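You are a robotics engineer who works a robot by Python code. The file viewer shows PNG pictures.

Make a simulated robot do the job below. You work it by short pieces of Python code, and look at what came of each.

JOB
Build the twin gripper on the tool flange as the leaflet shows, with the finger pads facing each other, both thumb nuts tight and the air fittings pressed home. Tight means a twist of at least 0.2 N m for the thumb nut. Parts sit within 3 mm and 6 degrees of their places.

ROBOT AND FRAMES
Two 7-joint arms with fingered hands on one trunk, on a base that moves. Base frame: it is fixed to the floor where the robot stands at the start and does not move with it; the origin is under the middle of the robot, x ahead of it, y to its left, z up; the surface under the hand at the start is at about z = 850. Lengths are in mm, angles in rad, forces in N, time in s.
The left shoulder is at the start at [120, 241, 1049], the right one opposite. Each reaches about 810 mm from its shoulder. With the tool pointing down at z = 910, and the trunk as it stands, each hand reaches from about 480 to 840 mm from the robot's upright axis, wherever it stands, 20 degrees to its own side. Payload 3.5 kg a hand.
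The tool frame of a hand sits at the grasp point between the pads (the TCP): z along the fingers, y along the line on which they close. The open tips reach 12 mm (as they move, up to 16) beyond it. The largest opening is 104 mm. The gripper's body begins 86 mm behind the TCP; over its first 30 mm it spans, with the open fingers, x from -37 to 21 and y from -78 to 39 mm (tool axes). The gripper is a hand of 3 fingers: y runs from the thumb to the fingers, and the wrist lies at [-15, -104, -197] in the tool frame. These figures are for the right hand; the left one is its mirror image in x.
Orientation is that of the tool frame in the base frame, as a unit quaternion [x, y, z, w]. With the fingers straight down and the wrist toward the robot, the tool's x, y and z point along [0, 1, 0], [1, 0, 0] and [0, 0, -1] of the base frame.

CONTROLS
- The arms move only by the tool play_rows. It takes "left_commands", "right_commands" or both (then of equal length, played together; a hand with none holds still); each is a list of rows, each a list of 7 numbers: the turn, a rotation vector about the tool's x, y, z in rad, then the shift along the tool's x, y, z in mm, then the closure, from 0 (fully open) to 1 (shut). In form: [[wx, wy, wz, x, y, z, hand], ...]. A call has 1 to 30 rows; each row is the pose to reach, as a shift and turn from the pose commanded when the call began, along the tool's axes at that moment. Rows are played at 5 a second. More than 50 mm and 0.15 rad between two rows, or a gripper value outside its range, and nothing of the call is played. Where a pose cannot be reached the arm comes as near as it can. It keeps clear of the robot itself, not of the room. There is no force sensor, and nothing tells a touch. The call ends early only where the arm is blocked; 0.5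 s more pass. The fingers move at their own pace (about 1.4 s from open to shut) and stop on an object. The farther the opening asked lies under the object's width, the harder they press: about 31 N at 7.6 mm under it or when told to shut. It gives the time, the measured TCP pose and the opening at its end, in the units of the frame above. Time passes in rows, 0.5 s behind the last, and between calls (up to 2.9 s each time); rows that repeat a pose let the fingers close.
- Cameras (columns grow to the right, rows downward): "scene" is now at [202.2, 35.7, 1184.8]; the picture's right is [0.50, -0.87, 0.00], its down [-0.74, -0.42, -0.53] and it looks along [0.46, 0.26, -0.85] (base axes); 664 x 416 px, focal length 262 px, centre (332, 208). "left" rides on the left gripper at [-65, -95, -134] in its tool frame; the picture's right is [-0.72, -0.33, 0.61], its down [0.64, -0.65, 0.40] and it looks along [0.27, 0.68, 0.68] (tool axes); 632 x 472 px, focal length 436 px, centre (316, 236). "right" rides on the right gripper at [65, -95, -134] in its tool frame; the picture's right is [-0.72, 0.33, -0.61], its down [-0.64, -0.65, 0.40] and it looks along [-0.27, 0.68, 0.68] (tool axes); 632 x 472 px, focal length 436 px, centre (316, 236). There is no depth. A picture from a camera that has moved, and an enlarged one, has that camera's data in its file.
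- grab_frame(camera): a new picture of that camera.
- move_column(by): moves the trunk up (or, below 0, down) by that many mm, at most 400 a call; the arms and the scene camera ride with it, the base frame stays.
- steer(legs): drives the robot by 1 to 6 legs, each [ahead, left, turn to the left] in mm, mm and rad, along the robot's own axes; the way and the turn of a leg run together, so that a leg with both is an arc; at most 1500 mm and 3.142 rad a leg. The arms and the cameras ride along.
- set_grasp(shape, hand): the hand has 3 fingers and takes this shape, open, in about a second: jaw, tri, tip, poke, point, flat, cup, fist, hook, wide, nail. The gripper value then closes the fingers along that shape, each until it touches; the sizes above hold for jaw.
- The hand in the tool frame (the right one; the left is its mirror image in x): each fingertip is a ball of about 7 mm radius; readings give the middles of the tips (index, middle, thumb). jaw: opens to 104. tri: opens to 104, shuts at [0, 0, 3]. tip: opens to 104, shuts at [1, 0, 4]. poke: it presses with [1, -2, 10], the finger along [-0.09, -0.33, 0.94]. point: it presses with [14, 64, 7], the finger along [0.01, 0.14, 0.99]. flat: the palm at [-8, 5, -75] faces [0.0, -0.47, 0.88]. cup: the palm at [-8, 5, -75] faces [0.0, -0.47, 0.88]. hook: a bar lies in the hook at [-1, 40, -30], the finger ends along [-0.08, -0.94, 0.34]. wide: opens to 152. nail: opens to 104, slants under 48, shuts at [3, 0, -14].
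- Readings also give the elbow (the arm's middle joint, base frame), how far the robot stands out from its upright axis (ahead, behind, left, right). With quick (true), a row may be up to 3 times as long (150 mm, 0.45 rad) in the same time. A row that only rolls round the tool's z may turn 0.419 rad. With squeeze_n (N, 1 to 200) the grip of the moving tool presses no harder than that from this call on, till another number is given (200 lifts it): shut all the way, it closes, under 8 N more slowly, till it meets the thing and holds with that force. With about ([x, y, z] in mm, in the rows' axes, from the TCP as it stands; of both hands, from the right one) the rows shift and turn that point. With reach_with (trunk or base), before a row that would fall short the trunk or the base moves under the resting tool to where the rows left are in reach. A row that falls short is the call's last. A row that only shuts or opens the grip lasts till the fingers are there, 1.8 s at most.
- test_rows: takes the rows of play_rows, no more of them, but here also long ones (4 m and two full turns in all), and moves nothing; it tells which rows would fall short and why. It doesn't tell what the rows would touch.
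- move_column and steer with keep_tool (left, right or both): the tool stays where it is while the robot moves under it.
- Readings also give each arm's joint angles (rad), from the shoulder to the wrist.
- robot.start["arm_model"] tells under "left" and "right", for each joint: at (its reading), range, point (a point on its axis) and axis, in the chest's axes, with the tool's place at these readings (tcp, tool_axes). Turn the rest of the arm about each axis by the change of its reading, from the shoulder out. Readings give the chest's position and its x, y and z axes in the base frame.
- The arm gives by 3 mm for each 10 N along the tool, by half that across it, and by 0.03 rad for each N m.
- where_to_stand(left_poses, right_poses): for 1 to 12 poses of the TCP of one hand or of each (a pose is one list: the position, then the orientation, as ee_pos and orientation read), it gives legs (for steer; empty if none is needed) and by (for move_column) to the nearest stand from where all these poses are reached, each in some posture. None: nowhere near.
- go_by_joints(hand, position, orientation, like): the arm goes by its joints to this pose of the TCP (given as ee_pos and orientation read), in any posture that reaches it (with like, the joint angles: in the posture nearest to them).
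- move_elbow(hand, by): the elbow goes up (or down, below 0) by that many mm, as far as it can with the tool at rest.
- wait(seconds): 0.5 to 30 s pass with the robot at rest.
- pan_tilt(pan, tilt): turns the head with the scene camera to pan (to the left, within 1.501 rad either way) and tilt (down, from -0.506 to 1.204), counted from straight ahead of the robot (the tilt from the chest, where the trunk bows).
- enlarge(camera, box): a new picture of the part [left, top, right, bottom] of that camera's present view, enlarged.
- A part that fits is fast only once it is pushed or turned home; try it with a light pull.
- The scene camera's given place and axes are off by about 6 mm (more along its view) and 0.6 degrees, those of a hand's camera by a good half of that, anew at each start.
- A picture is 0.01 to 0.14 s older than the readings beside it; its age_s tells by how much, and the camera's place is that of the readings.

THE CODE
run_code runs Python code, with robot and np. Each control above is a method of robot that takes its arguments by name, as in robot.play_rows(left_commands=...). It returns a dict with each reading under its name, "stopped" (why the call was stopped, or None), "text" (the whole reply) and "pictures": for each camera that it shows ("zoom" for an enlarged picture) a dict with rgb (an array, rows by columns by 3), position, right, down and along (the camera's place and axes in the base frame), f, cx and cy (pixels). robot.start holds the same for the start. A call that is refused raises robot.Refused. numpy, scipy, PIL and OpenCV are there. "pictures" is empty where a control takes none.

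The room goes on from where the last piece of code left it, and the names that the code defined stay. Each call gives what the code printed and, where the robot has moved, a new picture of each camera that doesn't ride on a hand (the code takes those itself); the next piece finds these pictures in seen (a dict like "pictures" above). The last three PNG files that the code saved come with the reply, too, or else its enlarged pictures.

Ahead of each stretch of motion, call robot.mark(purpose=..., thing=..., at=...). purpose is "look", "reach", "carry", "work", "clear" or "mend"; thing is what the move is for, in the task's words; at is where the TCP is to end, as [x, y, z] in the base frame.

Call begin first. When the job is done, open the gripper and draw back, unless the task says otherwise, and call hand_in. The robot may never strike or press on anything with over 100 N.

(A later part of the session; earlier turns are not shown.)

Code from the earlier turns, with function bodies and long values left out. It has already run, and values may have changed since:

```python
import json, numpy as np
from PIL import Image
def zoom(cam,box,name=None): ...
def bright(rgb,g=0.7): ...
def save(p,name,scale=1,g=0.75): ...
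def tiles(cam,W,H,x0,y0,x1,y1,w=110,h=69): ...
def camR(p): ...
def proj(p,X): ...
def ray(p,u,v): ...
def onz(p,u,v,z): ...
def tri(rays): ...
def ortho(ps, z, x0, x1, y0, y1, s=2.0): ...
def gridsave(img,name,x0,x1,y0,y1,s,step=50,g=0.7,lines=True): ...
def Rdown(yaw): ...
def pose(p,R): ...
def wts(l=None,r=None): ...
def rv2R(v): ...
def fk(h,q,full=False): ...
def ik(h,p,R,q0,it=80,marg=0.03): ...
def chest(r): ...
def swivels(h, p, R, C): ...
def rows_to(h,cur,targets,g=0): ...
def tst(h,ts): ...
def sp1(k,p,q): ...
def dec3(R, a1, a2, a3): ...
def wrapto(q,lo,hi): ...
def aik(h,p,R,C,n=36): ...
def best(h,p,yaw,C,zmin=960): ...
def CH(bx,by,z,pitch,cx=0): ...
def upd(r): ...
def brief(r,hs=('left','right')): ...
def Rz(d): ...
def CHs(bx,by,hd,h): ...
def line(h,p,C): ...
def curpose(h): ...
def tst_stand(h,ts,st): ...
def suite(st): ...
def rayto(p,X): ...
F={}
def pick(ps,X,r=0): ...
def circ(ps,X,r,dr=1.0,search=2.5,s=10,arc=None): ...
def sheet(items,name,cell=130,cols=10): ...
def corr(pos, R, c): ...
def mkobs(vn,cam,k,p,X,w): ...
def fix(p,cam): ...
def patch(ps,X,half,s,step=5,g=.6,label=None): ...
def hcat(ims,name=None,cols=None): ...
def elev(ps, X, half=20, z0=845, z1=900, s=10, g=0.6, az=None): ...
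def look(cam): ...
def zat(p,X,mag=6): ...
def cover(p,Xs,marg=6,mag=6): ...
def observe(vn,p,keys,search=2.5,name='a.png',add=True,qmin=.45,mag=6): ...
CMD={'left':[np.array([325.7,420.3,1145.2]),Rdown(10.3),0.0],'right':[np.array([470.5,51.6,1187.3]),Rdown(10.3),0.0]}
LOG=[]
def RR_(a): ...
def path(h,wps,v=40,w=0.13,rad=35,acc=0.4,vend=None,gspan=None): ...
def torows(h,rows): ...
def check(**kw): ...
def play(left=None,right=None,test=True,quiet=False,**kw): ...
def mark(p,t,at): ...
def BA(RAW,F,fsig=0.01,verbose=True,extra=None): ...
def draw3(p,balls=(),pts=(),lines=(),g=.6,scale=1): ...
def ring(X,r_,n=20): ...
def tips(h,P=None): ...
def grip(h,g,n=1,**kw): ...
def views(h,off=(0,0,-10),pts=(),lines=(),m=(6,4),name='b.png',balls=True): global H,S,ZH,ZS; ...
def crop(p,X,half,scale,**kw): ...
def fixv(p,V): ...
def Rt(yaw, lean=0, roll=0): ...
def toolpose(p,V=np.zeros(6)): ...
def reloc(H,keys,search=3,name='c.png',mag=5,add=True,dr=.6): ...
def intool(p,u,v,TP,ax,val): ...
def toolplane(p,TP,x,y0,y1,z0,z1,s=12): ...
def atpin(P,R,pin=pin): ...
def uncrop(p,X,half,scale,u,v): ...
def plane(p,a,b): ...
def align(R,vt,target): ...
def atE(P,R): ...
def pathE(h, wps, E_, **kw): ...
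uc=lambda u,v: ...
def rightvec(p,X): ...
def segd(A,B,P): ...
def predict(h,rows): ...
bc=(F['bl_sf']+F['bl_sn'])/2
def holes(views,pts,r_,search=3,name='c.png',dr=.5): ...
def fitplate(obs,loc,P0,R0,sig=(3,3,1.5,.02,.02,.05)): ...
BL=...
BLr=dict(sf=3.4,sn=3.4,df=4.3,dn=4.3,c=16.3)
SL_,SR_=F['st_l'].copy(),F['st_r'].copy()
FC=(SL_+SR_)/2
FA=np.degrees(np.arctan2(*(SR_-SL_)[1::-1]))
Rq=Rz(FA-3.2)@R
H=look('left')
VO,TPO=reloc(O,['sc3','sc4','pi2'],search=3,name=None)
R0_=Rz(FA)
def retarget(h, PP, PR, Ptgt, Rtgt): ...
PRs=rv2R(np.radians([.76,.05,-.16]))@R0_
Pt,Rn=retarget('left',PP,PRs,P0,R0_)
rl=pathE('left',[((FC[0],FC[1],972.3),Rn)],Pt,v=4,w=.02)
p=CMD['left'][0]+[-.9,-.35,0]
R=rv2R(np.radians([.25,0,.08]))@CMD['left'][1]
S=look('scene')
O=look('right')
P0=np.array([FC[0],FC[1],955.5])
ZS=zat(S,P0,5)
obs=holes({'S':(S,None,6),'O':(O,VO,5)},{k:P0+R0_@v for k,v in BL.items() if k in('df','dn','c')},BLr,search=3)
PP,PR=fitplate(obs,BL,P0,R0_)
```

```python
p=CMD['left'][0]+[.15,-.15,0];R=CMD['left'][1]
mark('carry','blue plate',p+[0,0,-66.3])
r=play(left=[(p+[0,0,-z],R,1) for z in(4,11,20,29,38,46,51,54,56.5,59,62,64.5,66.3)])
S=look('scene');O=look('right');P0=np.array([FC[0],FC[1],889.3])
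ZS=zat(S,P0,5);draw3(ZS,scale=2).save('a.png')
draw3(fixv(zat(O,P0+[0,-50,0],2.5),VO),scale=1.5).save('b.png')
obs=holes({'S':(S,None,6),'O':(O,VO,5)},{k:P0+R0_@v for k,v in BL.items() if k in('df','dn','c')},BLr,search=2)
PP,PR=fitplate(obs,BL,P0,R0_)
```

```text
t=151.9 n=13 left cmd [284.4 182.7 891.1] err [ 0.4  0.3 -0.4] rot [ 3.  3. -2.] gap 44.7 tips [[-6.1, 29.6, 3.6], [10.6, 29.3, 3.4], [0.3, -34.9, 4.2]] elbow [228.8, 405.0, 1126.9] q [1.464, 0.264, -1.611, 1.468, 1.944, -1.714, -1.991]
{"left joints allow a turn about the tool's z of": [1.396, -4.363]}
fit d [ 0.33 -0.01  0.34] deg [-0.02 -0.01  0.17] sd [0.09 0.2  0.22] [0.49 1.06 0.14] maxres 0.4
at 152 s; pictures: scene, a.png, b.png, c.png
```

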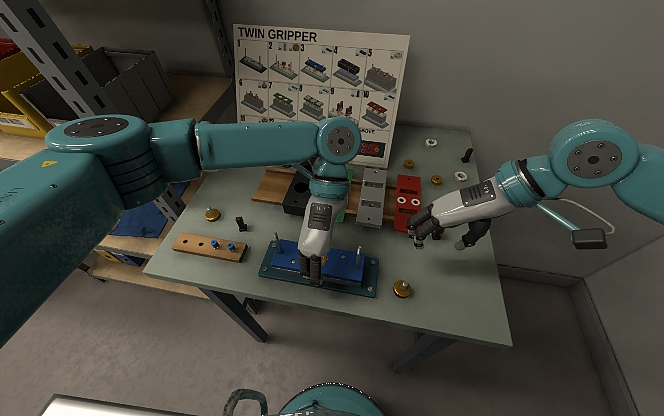

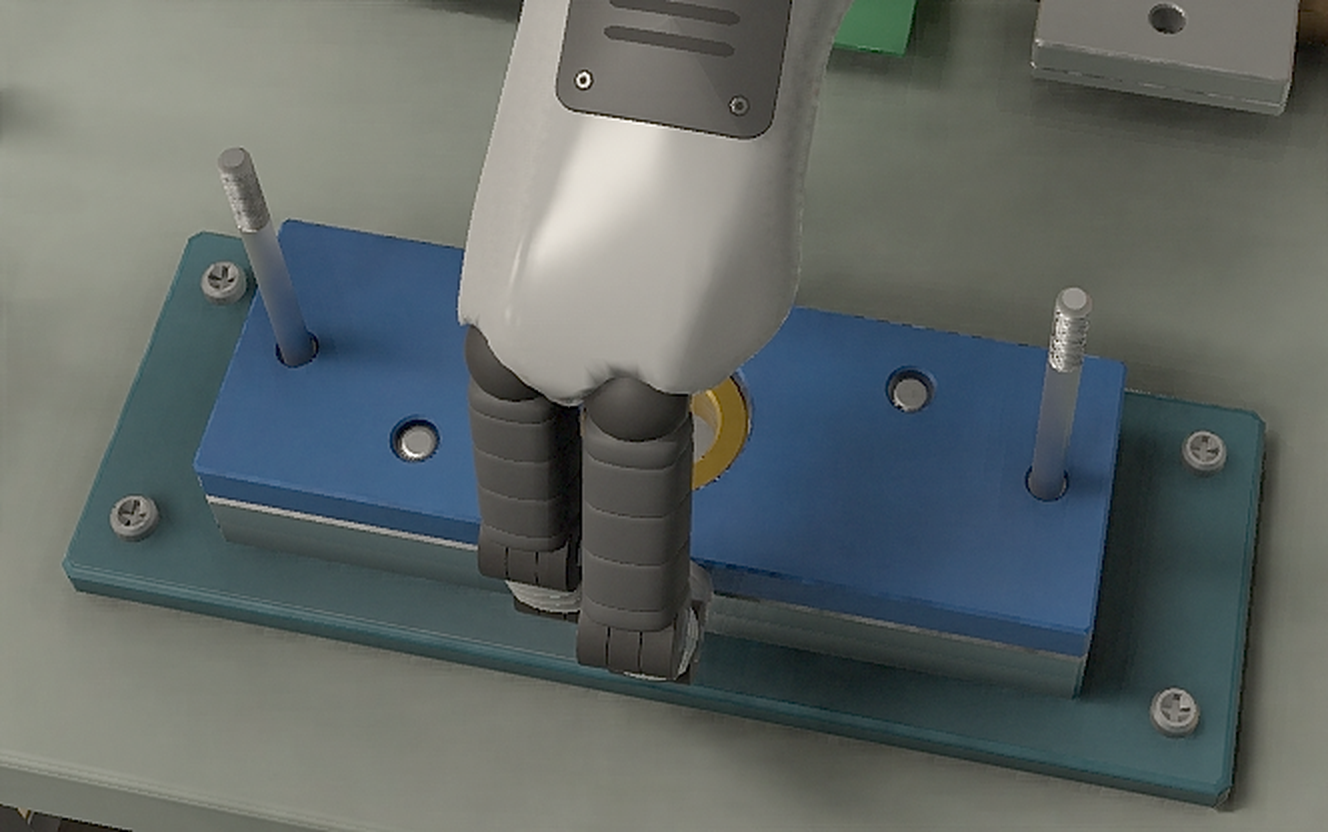

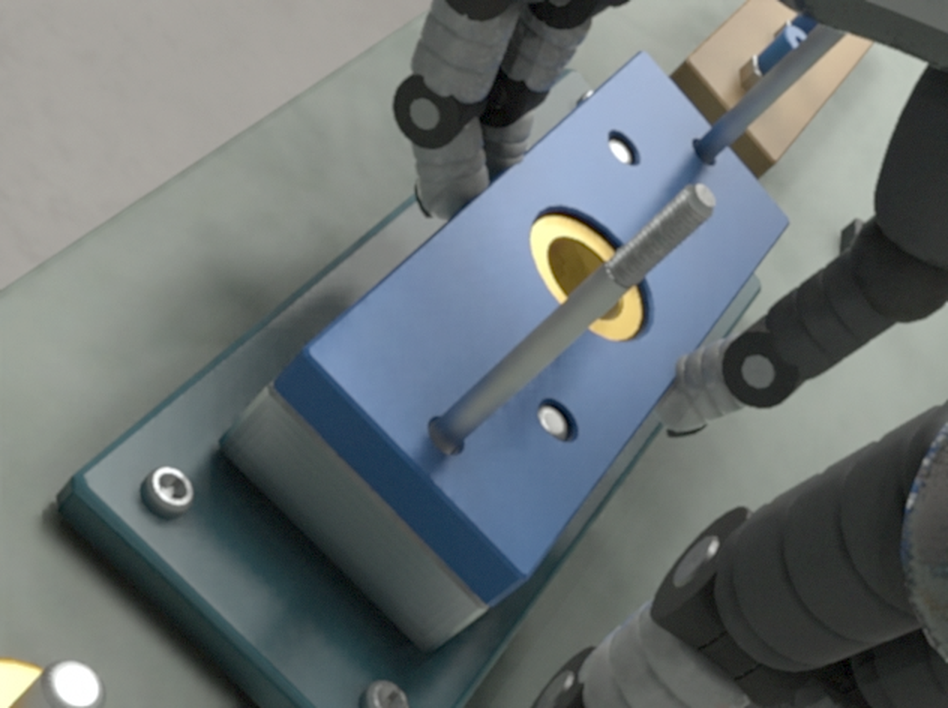

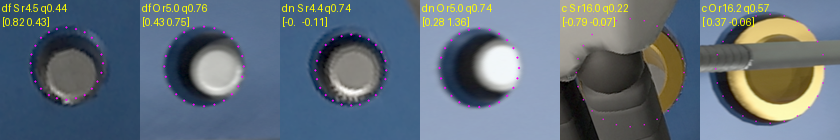

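```python
mark('clear','blue plate',CMD['left'][0]+[0,0,80])
grip('left',.33,quiet=True)
kc=(F['bk_sf']+F['bk_sn'])/2;ka=np.degrees(np.arctan2(*(F['bk_sf']-F['bk_sn'])[1::-1]));print(kc,ka)
Rb=Rdown(ka-90);ctr=np.array([.7,-2.5,5.])
Pb=np.array([kc[0],kc[1],885])-Rb@ctr-[-.5,0,-.4]
p=CMD['left'][0].copy();R=CMD['left'][1]
rl=path('left',[(p+[0,0,85],R,.33),((380,230,985),-130,.3),(Pb+[0,0,65],Rb,.3),(Pb+[0,0,32],Rb,.3)],v=40,acc=.35)
predict('left',rl);mark('reach','black body',Pb)
r=play(left=rl)
S=look('scene');H=look('left')
_,o=observe('x',S,['bk_sn','bk_bn','bk_bf','bk_sf','gr_sn','gr_bn','gr_bf','gr_sf'],add=False,name='a.png')
V,TP=reloc(H,['bk_sn','bk_bn','gr_sn','gr_bn','gy_sn','rd_pl','rd_pr'],search=3)
```

```text
{"left joints allow a turn about the tool's z of": [1.396, -4.363]}
[471.15118527 284.73281493 894.96596433] 5.83836273441328
min clear post/leaflet/stud, elbow z [  82.  110.   45. 1136.] end q [ 1.51  0.45 -1.49  0.99  2.04 -1.22 -1.25] elbow [ 206.  458. 1150.]
t=157.3 n=18 left cmd [471.2 282.2 922.4] err [ 0.6  0.1 -0.6] rot [2. 2. 0.] gap 71.0 tips [[-6.2, 42.9, 4.2], [10.8, 42.7, 4.2], [-0.3, -44.3, 2.7]] elbow [206.5, 454.9, 1148.3] q [1.51, 0.45, -1.489, 0.984, 2.04, -1.227, -1.255]
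{"left joints allow a turn about the tool's z of": [0.349, -3.491]}
reloc n 5 V [-0.64  0.62 -0.12  0.05 -0.78 -0.12] res [0.11 0.1  0.77 0.09 0.09] TCP-cmd [-0.08 -1.77 -1.39] rot [ 0.8  1.9 -4.9]
at 157 s; pictures: scene, a.png, c.png
```

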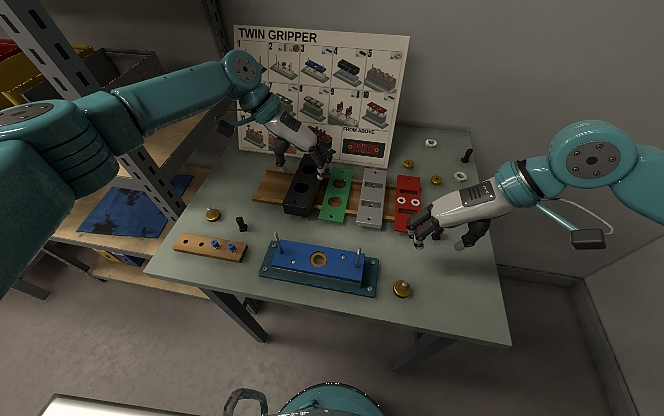

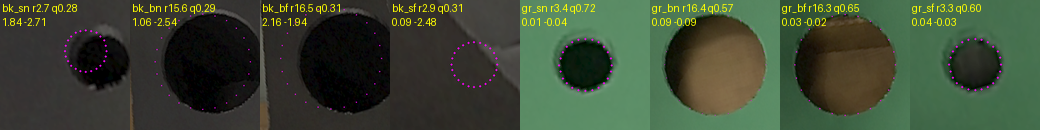

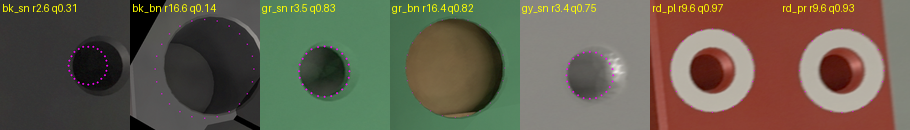

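```python
BK={'sf':np.array([73,0,0.]),'sn':np.array([-73,0,0.]),'bf':np.array([30,0,0.]),'bn':np.array([-30,0,0.])};BKr=dict(sf=3.4,sn=3.4,bf=16.3,bn=16.3)
P0=kc+[0,-4.5,0];R0_=Rz(ka)
obs=holes({'S':(S,None,6),'H':(H,V,3)},{k:P0+R0_@v for k,v in BK.items() if k!='sf'},BKr,search=3)
PP,PR=fitplate(obs,BK,P0,R0_,sig=(3,3,.1,.001,.001,.05))
kc=PP;ka=np.degrees(np.arctan2(PR[1,0],PR[0,0]));print(kc,ka)
Rb=Rdown(ka-90);Pb=np.array([kc[0],kc[1],885])-Rb@ctr-[-.3,-1,-.8]
mark('reach','black body',Pb)
r=play(left=path('left',[(Pb+[0,0,22],Rb,.3),(Pb,Rb,.33)],v=14,rad=5,vend=3))
r=grip('left',1.0,n=3,squeeze_n=200)
p=CMD['left'][0].copy();R=CMD['left'][1]
mark('carry','black body',p+[0,0,14])
r=play(left=[(p+[0,0,z],R,1) for z in(3,8,14)],test=False)
S=look('scene');H=look('left');V,TP=reloc(H,['gr_sn','rd_pl','rd_pr','gr_bn'],search=3,name=None)
P0=kc+[0,0,12];R0_=Rz(ka)
obs=holes({'S':(S,None,6),'H':(H,V,3)},{k:P0+R0_@v for k,v in BK.items()},BKr,search=4)
PP,PR=fitplate(obs,BK,P0,R0_)
draw3(zat(S,P0,4),scale=1.5).save('a.png')
```

```text
fit d [ 0.87 -2.48 -0.15] deg [ 0.   -0.04 -1.84] sd [0.09 0.24 0.11] [0.06 0.06 0.24] maxres 0.15
[472.02585926 277.74842669 894.82087415] 4.00235615932797
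t=158.5 n=5 left cmd [471.8 276.2 890.8] err [-0.8 -0.2 -0.1] rot [-0.  2. -2.] gap 69.2 tips [[-5.6, 41.1, 3.3], [11.0, 42.6, 4.0], [-0.3, -44.3, 2.7]] elbow [211.4, 444.1, 1133.0] q [1.452, 0.401, -1.478, 0.906, 2.026, -1.222, -1.335]
{"left joints allow a turn about the tool's z of": [0.349, -0.873]}
t=160.2 n=3 left cmd [471.8 276.2 890.8] err [0.2 0.9 1.2] rot [2. 2. 0.] gap 44.5 tips [[-6.4, 31.3, 3.8], [10.7, 32.6, 3.3], [-0.4, -33.3, 2.8]] elbow [206.6, 443.1, 1132.7] q [1.452, 0.401, -1.48, 0.906, 2.026, -1.22, -1.335]
{"left joints allow a turn about the tool's z of": [0.349, -0.873]}
t=161.2 n=3 left cmd [471.8 276.2 904.8] err [-0.1  0.7 -0.4] rot [ 2.  4. -2.] gap 43.7 tips [[-6.4, 31.3, 3.8], [9.8, 31.9, 4.2], [-0.4, -33.3, 2.8]] elbow [213.8, 445.7, 1138.6] q [1.473, 0.414, -1.47, 0.934, 2.023, -1.237, -1.307]
{"left joints allow a turn about the tool's z of": [0.349, -3.491]}
reloc n 4 V [ 1.61 -0.62 -0.05  0.48  0.29  0.19] res [0.1  0.04 0.04 0.12] TCP-cmd [-0.36 -0.56 -1.32] rot [ 2.6  4.1 -4.4]
fit d [ 0.13 -0.29  0.49] deg [-0.02  0.38 -0.49] sd [0.11 0.08 0.12] [1.14 0.13 0.08] maxres 0.34
at 161 s; pictures: scene, c.png, a.png
```

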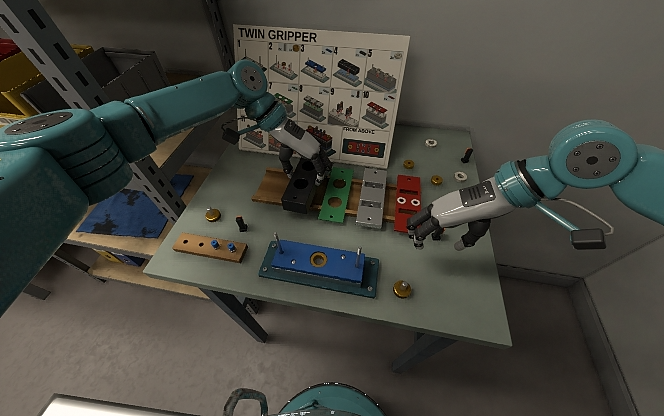

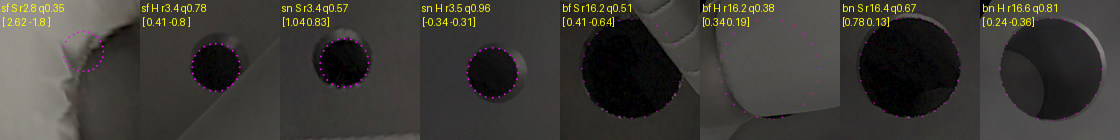

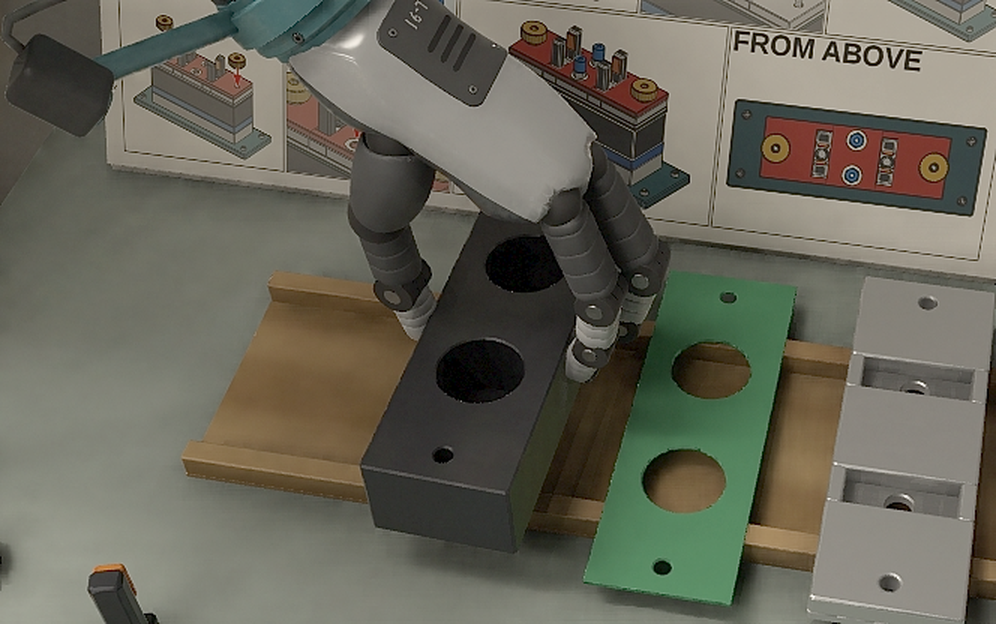

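```python
PRs=rv2R(np.radians([0,.38,-.49]))@R0_
Pt,Rq=retarget('left',PP,PRs,None,Rz(FA));R=CMD['left'][1]
rl=pathE('left',[(PP+[-5,0,60],R),((410,250,1015),Rz(-25)@R),((305,190,1015),Rz(-78)@R),((FC[0],FC[1],1010),Rq),((FC[0],FC[1],1000.5),Rq)],Pt,v=28,w=.11,acc=.2,vend=3,rad=40)
predict('left',rl);mark('carry','black body',rl[-1][0])
r=play(left=rl)
S=look('scene');H=look('left');O=look('right')
V,TP=reloc(H,['sc1','sc2','ft1','ft2'],search=3,name='a.png')
P0=np.array([FC[0],FC[1],1000.5]);R0_=Rz(FA)
obs=holes({'S':(S,None,6),'H':(H,V,3),'O':(O,VO,5)},{k:P0+R0_@v for k,v in BK.items()},BKr,search=4)
PP,PR=fitplate(obs,BK,P0,R0_)
save(H,'b.png',1.2)
```

```text
min clear post/leaflet/stud, elbow z [  83.  106.  117. 1141.] end q [ 1.61  0.28 -1.47  1.55  2.11 -1.86 -1.84] elbow [ 233.  411. 1176.]
t=166.0 n=23 left cmd [284.4 181.7 998. ] err [ 1.6  0.8 -0.6] rot [-5.  2.  1.] gap 43.7 tips [[-6.4, 31.3, 3.8], [9.8, 31.9, 4.2], [-0.4, -33.3, 2.8]] elbow [231.9, 413.6, 1192.3] q [1.662, 0.284, -1.543, 1.539, 2.152, -1.806, -1.88]
{"left joints allow a turn about the tool's z of": [1.396, -4.363]}
reloc n 1 V [-3.13 -0.91  1.08  0.21 -0.53 -0.12] res [0.05] TCP-cmd [-1.56 -1.87  1.55] rot [-3.5  2.5 -1.4]
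fit d [-1.8  -1.59  1.48] deg [ 0.51  0.05 -0.  ] sd [0.17 0.1  0.27] [0.28 1.14 0.17] maxres 0.73
at 166 s; pictures: scene, a.png, c.png, b.png
```

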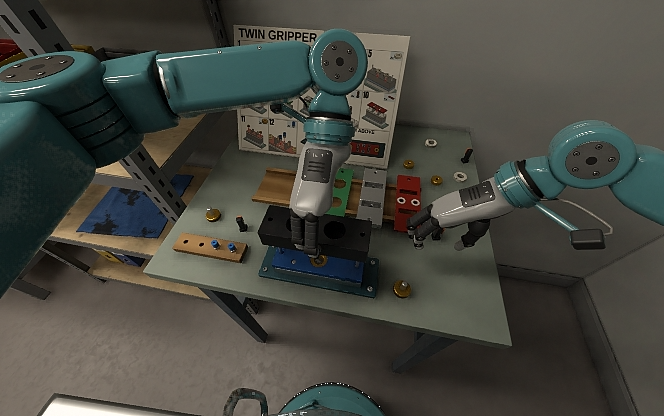

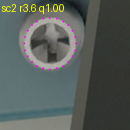

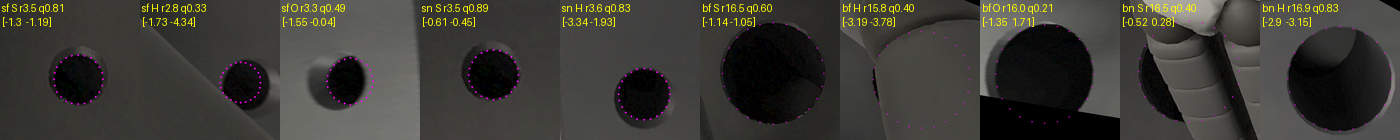

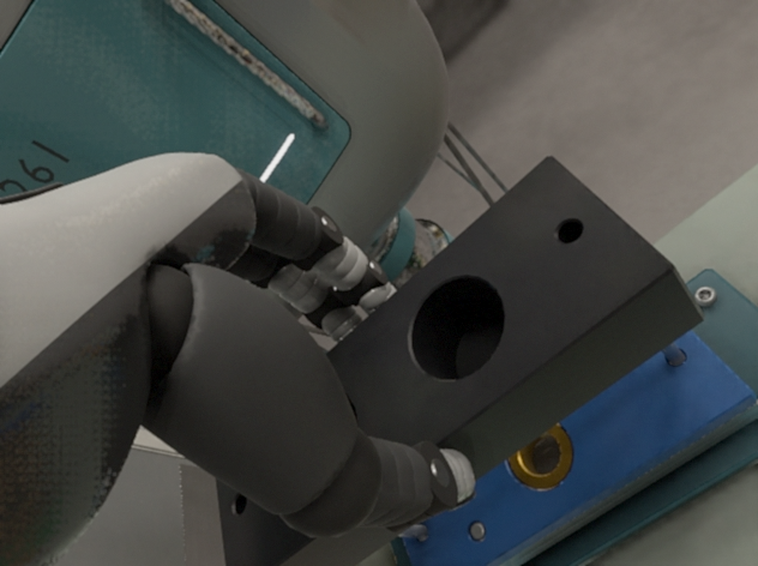

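```python
u=Rz(FA)@np.array([1.,0,0]);E=FC+u*85+[-1.5,-1.2,0];E[2]=980
ZO=[fixv(zat(O,E+d,4),VO) for d in([0,0,10],[-20,0,0],[20,0,0],[0,0,-20])]
elev(ZO,E,36,945,1010,12,az=FA+180).save('a.png')
```

```text
at 166 s; pictures: a.png
```

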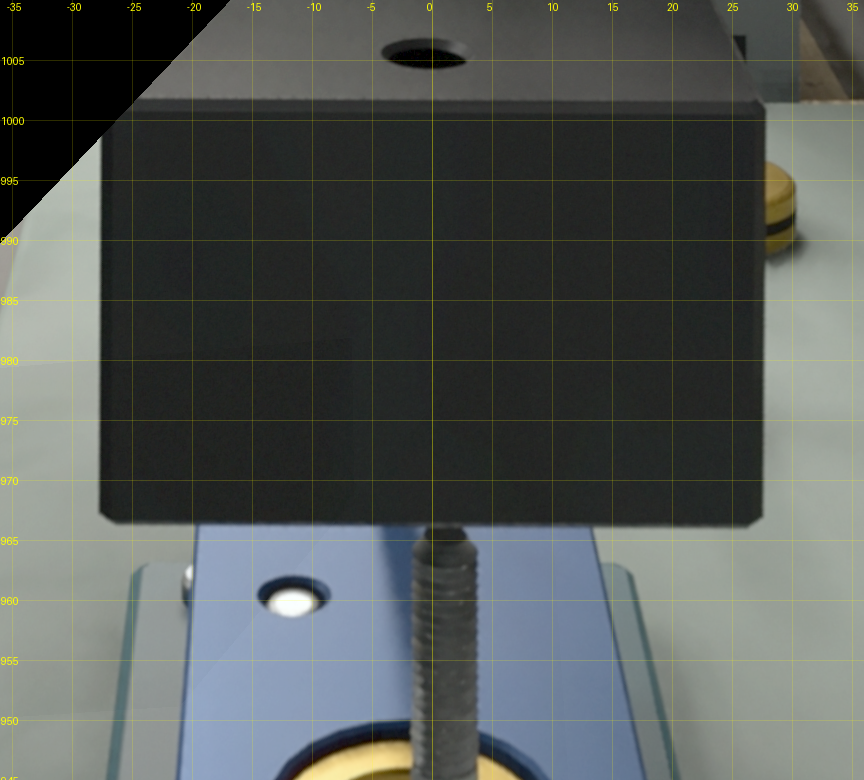

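```python
import inspect
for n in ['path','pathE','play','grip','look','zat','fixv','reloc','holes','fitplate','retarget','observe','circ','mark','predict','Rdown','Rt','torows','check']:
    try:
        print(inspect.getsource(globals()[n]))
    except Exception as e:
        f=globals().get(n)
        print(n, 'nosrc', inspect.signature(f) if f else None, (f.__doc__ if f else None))
print(CMD)
```

```text
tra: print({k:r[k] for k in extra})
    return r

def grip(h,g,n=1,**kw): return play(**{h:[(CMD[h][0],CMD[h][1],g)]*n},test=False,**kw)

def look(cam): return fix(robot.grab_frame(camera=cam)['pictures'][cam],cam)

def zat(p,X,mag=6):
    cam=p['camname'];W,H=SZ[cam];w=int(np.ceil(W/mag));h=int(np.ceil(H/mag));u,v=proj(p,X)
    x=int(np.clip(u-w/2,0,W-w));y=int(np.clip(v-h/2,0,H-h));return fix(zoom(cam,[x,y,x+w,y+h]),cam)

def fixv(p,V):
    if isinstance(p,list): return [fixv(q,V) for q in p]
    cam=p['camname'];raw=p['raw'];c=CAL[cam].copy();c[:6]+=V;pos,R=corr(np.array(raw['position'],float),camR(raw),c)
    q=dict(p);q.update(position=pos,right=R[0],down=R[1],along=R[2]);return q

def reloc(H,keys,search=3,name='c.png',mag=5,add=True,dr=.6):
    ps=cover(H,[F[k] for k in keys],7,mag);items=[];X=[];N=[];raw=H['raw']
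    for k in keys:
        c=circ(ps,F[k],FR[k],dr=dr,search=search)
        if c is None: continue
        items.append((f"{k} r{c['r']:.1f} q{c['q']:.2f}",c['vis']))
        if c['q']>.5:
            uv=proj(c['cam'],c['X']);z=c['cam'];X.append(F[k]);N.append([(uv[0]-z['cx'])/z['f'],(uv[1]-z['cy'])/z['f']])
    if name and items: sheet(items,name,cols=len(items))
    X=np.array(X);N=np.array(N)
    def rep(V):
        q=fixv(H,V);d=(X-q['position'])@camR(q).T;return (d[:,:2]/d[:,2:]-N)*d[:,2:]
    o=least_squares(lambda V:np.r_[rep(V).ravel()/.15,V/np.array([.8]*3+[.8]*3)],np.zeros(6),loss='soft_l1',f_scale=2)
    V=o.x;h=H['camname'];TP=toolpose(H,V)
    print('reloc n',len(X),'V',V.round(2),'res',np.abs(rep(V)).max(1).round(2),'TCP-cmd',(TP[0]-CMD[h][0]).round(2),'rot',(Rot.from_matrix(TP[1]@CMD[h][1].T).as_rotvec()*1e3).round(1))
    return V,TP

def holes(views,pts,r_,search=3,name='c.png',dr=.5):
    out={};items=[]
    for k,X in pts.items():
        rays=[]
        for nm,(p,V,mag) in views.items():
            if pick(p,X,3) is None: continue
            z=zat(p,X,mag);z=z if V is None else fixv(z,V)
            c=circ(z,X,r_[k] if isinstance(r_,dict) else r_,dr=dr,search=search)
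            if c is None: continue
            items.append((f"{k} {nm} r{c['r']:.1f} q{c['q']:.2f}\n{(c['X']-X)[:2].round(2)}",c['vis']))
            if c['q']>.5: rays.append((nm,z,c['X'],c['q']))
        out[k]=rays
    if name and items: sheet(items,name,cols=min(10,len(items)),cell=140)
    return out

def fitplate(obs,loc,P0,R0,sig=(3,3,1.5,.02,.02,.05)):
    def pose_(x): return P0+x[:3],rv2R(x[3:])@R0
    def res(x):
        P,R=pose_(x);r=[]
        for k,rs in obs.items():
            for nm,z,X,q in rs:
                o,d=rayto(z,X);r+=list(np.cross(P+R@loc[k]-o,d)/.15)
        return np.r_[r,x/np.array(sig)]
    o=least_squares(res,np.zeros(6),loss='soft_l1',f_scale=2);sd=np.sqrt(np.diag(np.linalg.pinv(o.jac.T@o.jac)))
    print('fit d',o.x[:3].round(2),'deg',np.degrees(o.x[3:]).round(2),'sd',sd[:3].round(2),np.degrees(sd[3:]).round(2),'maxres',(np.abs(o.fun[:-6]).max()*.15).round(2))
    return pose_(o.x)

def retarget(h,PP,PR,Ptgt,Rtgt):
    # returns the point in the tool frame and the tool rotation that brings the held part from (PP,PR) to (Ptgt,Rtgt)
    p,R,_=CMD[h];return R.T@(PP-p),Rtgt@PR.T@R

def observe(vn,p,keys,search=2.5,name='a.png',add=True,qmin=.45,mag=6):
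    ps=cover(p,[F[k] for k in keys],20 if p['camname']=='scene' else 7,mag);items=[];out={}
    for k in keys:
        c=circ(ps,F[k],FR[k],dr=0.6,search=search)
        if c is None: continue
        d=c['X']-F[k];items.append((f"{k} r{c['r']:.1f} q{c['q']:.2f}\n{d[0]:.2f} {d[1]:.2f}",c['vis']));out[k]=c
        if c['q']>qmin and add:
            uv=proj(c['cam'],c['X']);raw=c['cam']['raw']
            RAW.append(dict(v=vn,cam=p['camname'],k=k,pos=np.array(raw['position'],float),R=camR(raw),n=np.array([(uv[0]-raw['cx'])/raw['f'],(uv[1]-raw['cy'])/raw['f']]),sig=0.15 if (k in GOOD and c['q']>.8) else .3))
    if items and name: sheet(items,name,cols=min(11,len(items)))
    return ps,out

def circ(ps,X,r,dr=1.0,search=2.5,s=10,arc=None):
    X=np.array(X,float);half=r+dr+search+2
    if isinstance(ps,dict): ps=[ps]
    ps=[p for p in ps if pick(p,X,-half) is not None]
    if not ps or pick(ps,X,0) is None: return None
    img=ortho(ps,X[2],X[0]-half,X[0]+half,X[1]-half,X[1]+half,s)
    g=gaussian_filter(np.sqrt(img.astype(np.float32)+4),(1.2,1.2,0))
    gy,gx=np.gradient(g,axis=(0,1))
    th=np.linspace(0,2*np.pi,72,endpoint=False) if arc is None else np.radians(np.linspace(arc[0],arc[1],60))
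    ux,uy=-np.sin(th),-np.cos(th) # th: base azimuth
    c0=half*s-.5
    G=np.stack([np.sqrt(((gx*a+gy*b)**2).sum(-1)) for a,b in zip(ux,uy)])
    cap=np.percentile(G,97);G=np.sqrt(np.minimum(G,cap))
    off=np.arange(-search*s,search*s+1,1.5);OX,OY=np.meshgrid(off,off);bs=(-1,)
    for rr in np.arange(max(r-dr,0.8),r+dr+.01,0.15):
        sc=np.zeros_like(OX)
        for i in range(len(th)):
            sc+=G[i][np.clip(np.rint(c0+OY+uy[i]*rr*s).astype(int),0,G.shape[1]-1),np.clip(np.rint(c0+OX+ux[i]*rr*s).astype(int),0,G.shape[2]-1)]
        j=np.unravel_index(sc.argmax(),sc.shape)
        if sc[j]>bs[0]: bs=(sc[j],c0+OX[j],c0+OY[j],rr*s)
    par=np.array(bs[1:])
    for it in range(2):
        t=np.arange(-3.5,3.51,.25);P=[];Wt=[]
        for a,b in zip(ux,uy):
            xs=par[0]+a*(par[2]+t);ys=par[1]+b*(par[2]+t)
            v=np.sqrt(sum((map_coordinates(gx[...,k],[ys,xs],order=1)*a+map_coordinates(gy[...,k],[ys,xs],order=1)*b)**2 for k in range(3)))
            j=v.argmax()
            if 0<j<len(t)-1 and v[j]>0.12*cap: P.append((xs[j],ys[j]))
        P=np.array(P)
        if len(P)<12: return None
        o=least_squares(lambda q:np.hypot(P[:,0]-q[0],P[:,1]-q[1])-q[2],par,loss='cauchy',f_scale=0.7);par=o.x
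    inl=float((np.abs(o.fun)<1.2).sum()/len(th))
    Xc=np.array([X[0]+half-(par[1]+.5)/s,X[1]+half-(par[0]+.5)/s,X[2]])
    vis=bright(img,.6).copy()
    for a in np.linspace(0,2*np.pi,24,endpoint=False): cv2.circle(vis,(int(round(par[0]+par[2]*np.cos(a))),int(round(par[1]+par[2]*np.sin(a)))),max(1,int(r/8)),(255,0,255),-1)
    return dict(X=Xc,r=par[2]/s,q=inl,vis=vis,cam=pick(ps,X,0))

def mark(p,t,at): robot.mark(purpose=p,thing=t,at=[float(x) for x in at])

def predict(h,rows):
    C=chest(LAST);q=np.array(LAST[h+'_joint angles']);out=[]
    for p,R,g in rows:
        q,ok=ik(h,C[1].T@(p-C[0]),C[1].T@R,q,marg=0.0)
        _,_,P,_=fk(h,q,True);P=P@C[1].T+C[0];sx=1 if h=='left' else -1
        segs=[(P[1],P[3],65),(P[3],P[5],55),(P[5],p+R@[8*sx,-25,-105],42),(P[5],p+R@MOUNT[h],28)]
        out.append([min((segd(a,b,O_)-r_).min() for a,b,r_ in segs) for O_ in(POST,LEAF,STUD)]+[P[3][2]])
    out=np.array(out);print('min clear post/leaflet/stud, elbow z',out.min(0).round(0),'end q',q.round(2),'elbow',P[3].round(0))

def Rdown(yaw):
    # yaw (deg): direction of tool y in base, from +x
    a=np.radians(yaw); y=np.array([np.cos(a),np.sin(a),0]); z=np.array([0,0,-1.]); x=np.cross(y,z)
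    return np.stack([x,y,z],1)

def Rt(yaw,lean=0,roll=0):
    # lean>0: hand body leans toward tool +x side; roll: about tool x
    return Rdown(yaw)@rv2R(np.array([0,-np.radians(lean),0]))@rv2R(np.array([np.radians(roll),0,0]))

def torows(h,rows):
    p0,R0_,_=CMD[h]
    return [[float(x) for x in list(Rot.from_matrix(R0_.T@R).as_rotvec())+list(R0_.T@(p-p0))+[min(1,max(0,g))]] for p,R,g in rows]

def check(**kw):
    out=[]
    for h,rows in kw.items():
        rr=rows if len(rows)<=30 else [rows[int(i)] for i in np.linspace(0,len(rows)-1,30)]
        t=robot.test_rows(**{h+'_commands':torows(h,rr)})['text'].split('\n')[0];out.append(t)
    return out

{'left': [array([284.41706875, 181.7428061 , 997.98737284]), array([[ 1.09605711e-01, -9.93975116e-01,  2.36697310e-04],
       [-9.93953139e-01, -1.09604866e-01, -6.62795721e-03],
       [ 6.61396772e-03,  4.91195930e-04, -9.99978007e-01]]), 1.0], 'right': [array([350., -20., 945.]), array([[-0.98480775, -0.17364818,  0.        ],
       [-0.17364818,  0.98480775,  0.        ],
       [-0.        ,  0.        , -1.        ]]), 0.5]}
at 166 s; pictures: none, as the robot has not moved
```

```python
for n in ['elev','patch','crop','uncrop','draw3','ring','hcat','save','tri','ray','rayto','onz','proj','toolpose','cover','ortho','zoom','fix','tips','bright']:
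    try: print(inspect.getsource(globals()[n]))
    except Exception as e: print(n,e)
S=look('scene');L=look('left');Rr=look('right')
save(hcat([S['rgb'],L['rgb'],Rr['rgb']]),'a.png')
```

```text
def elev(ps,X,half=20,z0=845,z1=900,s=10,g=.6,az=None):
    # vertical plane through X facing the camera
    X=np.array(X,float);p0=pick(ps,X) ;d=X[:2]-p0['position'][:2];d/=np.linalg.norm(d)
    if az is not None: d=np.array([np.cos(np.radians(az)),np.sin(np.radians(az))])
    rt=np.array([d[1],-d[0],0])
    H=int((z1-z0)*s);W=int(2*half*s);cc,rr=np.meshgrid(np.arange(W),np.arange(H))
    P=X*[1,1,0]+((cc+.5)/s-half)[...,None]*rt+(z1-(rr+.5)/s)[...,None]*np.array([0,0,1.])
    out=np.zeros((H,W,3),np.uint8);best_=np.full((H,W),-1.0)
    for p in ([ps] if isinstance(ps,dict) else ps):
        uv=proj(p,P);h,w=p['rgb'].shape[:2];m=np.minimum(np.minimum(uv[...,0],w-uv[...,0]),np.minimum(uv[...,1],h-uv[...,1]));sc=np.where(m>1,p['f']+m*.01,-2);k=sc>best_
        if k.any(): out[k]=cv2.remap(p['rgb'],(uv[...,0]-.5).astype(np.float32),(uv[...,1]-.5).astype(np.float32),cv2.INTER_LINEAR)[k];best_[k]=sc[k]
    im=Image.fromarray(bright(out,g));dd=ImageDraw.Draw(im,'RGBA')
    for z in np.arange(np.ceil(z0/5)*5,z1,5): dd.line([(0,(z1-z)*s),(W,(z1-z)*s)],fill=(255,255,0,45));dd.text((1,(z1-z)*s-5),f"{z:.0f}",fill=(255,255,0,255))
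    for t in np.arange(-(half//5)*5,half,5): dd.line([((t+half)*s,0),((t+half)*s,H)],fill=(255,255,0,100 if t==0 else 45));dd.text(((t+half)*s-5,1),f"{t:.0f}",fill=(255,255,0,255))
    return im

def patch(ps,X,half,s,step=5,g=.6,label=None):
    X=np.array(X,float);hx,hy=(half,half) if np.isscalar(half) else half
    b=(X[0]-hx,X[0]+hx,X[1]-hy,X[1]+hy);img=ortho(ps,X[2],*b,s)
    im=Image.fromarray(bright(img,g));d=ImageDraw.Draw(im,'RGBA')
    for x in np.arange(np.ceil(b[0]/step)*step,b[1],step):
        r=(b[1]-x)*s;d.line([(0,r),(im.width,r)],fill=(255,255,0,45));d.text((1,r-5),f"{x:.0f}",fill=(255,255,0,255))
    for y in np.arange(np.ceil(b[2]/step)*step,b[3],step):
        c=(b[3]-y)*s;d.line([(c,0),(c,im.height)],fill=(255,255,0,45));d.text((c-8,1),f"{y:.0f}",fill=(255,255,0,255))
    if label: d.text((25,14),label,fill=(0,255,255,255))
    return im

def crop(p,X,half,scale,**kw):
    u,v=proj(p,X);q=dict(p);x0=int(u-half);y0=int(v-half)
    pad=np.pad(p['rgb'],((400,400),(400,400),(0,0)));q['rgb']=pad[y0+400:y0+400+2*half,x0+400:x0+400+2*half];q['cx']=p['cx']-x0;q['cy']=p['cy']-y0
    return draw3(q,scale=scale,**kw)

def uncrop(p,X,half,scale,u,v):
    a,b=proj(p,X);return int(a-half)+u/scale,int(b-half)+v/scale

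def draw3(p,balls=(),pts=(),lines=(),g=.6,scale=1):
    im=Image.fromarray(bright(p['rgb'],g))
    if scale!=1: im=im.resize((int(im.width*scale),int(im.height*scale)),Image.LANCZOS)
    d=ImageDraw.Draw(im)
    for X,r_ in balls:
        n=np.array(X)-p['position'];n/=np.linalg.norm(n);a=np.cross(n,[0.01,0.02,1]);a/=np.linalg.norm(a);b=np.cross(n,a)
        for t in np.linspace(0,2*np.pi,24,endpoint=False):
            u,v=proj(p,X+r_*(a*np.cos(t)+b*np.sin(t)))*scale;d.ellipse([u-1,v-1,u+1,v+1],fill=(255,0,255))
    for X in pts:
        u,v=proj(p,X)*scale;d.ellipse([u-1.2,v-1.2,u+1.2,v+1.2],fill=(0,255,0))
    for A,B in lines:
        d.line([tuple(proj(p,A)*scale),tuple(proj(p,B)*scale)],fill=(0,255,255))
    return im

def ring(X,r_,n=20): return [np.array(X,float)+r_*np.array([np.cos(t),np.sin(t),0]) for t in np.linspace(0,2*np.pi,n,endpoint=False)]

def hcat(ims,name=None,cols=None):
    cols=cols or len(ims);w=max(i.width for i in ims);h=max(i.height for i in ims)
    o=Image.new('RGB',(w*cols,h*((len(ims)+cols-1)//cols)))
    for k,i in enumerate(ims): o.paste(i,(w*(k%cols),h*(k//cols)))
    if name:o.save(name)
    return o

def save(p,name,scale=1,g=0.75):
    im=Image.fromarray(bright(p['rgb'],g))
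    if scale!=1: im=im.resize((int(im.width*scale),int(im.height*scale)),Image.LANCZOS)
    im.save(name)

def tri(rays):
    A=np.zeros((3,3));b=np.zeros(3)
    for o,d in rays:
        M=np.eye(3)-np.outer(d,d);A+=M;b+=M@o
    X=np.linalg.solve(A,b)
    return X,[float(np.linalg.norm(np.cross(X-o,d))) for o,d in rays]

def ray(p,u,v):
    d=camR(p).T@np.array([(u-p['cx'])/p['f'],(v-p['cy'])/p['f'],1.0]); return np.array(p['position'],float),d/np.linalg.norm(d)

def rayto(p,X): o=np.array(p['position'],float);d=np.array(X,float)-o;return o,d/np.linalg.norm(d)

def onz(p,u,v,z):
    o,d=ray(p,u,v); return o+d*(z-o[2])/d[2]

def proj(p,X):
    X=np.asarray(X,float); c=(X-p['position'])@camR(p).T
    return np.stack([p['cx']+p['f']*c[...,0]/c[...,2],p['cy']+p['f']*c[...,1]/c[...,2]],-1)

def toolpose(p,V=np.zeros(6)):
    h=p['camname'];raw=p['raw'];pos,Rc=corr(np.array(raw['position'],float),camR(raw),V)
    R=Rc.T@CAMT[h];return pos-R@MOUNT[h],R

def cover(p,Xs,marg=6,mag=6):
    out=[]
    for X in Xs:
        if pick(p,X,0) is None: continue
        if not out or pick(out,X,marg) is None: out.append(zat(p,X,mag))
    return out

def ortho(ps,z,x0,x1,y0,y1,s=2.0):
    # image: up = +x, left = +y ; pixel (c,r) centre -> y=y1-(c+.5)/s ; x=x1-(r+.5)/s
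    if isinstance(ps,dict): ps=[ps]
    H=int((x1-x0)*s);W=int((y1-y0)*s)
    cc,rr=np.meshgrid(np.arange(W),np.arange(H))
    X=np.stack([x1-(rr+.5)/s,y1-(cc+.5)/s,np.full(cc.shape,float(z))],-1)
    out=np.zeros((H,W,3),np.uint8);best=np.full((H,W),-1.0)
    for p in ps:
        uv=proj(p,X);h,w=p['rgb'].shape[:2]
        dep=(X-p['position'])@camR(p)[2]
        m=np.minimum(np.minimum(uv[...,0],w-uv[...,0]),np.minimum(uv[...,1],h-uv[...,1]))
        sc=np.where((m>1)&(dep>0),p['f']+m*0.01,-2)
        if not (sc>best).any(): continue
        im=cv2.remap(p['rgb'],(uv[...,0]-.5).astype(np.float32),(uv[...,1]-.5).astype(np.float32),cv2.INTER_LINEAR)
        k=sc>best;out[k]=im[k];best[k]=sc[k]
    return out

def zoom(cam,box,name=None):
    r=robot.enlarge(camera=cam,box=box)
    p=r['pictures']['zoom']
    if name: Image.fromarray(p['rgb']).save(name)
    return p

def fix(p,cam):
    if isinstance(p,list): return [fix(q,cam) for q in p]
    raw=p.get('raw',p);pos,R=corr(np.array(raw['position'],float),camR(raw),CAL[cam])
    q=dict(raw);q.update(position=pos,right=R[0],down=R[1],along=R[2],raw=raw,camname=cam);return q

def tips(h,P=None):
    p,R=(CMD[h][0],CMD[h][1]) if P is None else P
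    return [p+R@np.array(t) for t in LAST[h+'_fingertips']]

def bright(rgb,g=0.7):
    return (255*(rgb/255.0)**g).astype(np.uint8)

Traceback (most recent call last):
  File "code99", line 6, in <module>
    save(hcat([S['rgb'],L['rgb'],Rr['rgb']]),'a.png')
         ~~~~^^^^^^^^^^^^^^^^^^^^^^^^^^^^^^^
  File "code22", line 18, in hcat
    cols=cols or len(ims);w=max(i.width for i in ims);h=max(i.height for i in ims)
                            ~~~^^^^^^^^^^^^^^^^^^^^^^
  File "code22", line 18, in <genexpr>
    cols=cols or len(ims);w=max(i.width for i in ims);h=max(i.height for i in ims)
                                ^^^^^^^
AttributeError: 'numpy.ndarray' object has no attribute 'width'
at 166 s; pictures: none, as the robot has not moved
```

```python
def I(p,g=.7,sc=1):
    im=Image.fromarray(bright(p['rgb'],g))
    return im if sc==1 else im.resize((int(im.width*sc),int(im.height*sc)),Image.LANCZOS)
S=look('scene');L=look('left');Rr=fixv(look('right'),VO)
hcat([I(S),I(L),I(Rr)],'a.png')
SL=np.array([278.3,254.1,958.8]);SR=np.array([293.1,108.8,958.8])
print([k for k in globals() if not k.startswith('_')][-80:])
z1=zat(S,[285,181,1000],2.2);save(z1,'b.png',1.5)
```

```text
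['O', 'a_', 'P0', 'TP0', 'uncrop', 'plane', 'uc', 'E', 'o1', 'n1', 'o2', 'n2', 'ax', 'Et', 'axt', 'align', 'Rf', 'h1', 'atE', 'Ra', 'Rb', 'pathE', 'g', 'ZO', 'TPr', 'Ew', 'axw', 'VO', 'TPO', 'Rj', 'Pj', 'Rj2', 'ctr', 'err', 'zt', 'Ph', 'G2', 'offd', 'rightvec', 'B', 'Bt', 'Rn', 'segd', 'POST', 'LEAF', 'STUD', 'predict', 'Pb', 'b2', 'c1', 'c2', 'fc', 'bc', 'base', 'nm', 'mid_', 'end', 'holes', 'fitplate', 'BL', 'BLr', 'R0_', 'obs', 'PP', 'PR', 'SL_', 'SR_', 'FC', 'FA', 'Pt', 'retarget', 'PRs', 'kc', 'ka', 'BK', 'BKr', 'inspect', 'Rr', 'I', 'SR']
at 166 s; pictures: a.png, b.png
```

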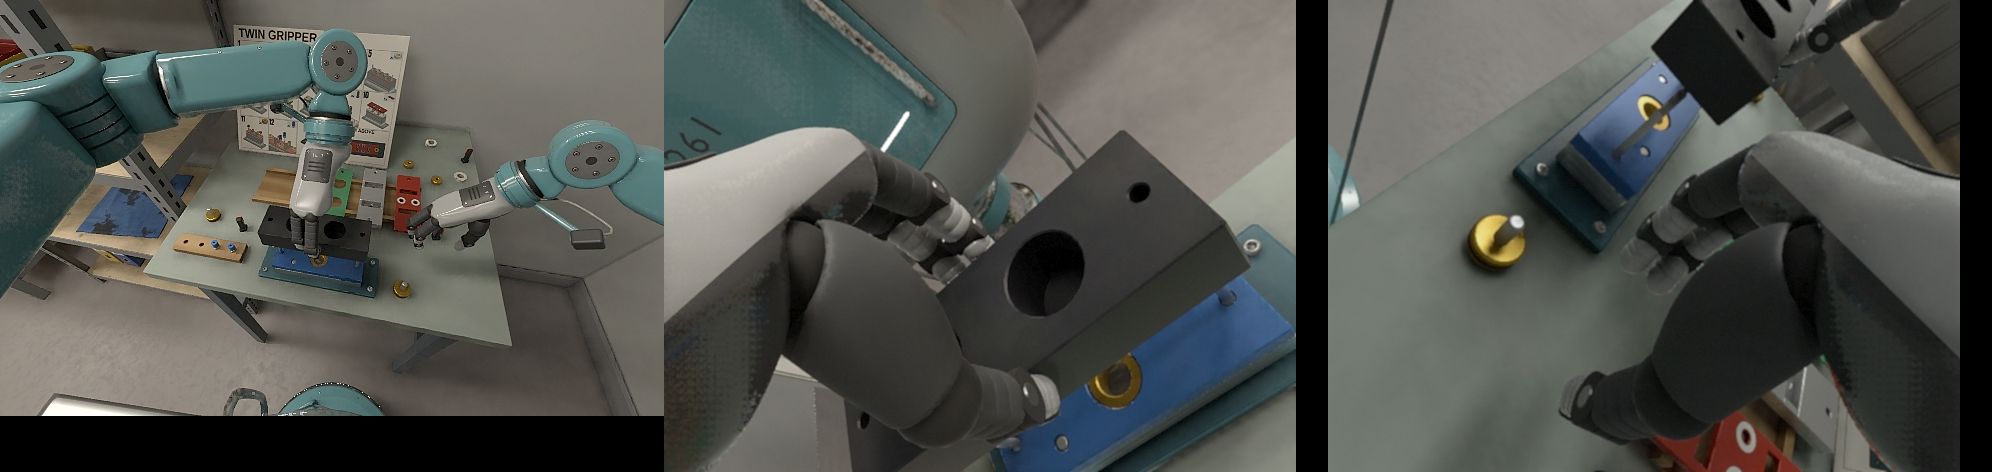

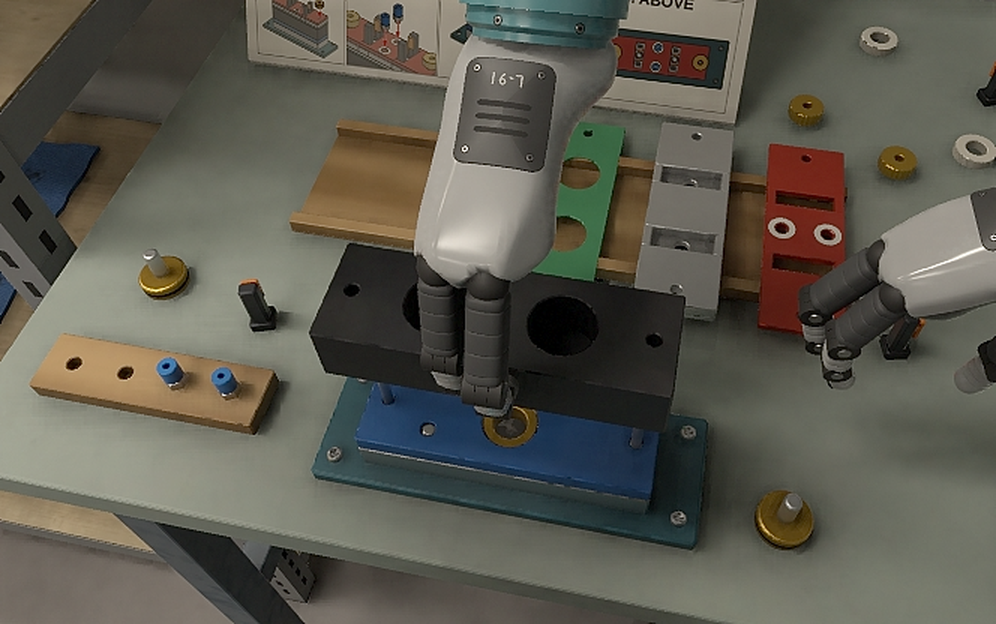

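```python
print(PP,PR,SL_,SR_,FC,FA)
pts={k:PP+PR@BK[k] for k in BK}
print(pts)
obs=holes({'S':(S,None,6),'R':(Rr,VO,6)},pts,BKr)
for k,rs in obs.items():
    for nm,z,X,q in rs: print(k,nm,X.round(2),round(q,2))
```

```text
[ 283.88197355  179.86600679 1001.97521857] [[ 1.01096508e-01  9.94876230e-01  8.85002157e-04]
 [-9.94836237e-01  1.01100379e-01 -8.92043864e-03]
 [-8.96420641e-03  2.13929769e-05  9.99959820e-01]] [278.29988111 254.09909288 958.86207019] [293.06472417 108.8082654  958.79979133] [285.68230264 181.45367914 958.83093076] -84.19736961703664
{'sf': array([ 291.26201861,  107.24296147, 1001.3208315 ]), 'sn': array([ 276.50192849,  252.48905212, 1002.62960563]), 'bf': array([ 286.91486878,  150.02091967, 1001.70629237]), 'bn': array([ 280.84907832,  209.71109391, 1002.24414476])}
sf S [ 291.26  107.56 1001.32] 0.76
sn S [ 276.45  252.58 1002.63] 0.89
bf S [ 286.93  150.3  1001.71] 0.65
at 166 s; pictures: c.png
```

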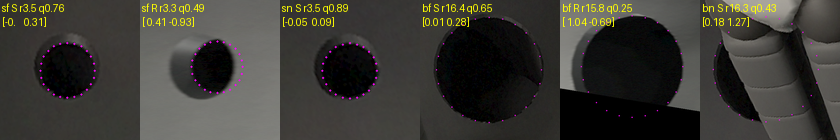

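```python
p,R,g=CMD['left']
Bt=np.array([284.2,180.25,966.3])   # bottom centre now
Et=R.T@(Bt-p)
Rn=rv2R(np.radians([-0.4,0,0]))@R
mark('carry','black body',p+[1.4,1.2,-76.5])
play(left=pathE('left',[(Bt+[1.45,1.2,-5.5],Rn)],Et,v=4))
S=look('scene');Rr=fixv(look('right'),VO);L=look('left')
PP2=np.array([285.65,181.45,996.0]);PR2=Rz(FA)
pts={k:PP2+PR2@BK[k] for k in ('sf','sn','bf')}
obs=holes({'S':(S,None,6),'R':(Rr,VO,6)},pts,BKr)
for k,rs in obs.items():
    for nm,z,X,q in rs: print(k,nm,X.round(2),round(q,2))
z=fixv(zat(Rr,SR_,4),VO);save(z,'a.png',1.3,.5)
```

```text
t=167.0 n=4 left cmd [285.9 183.2 992.5] err [-0.4  0.2  0.1] rot [2. 2. 1.] gap 43.3 tips [[-6.1, 30.8, 3.9], [11.6, 31.6, 3.8], [-2.1, -32.6, 3.8]] elbow [232.1, 410.9, 1190.1] q [1.651, 0.286, -1.548, 1.539, 2.14, -1.801, -1.887]
{"left joints allow a turn about the tool's z of": [1.396, -4.363]}
sf S [293.7  109.72 996.  ] 0.6
sf R [294.8  105.91 996.  ] 0.53
sn S [275.39 254.58 996.  ] 0.76
bf S [288.31 152.21 996.  ] 0.69
at 167 s; pictures: scene, c.png, a.png
```

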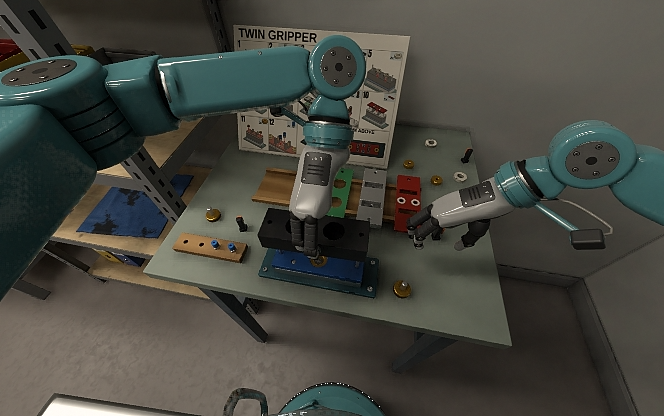

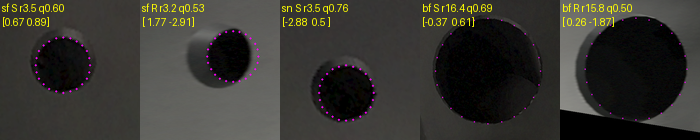

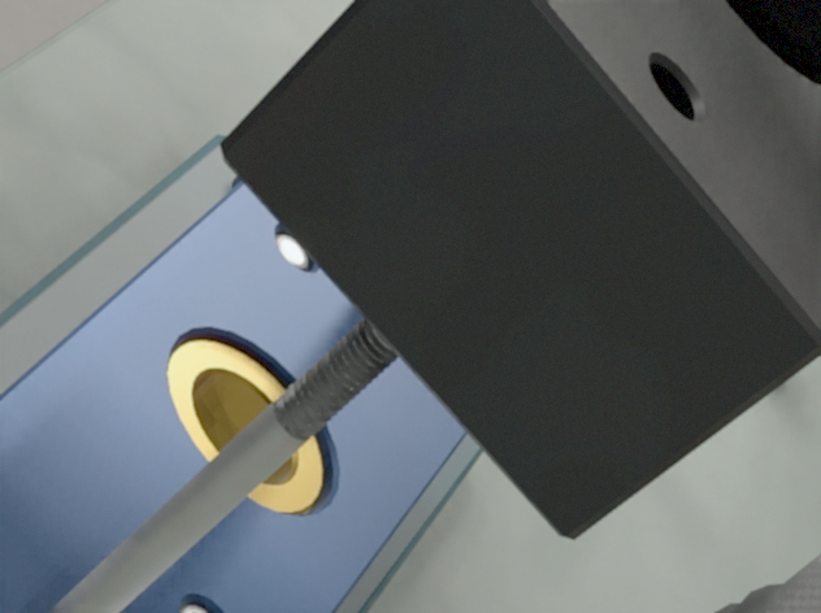

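```python
S=look('scene');L=look('left')
hcat([I(S),I(L)],'a.png')
z1=zat(S,[285,181,980],3);save(z1,'b.png',1.5,.5)
obs=holes({'S':(S,None,6),'L':(L,None,6)},{'sf':np.array([293.7,109.7,996]),'sn':np.array([275.4,254.6,996]),'bf':np.array([288.3,152.2,996])},BKr)
for k,rs in obs.items():
    for nm,z,X,q in rs: print(k,nm,X.round(2),round(q,2))
print(LOG[-3:])
```

```text
sf S [293.74 109.68 996.  ] 0.75
sn S [275.34 254.56 996.  ] 0.79
sn L [278.71 255.45 996.  ] 0.57
bf S [288.31 152.22 996.  ] 0.68
[('left', 161.2, array([471.80206018, 276.20566549, 904.8       ]), array([-0.10206018,  0.69433451, -0.4       ]), array([ 0.00185988,  0.00406911, -0.00181248])), ('left', 166.0, array([284.41706875, 181.7428061 , 997.98737284]), array([ 1.58293125,  0.7571939 , -0.58737284]), array([-0.00482432,  0.00244174,  0.00053359])), ('left', 167.0, array([285.86706875, 183.16398752, 992.47617897]), array([-0.36706875,  0.23601248,  0.12382103]), array([0.00215699, 0.00244359, 0.00052507]))]
at 167 s; pictures: a.png, b.png, c.png
```

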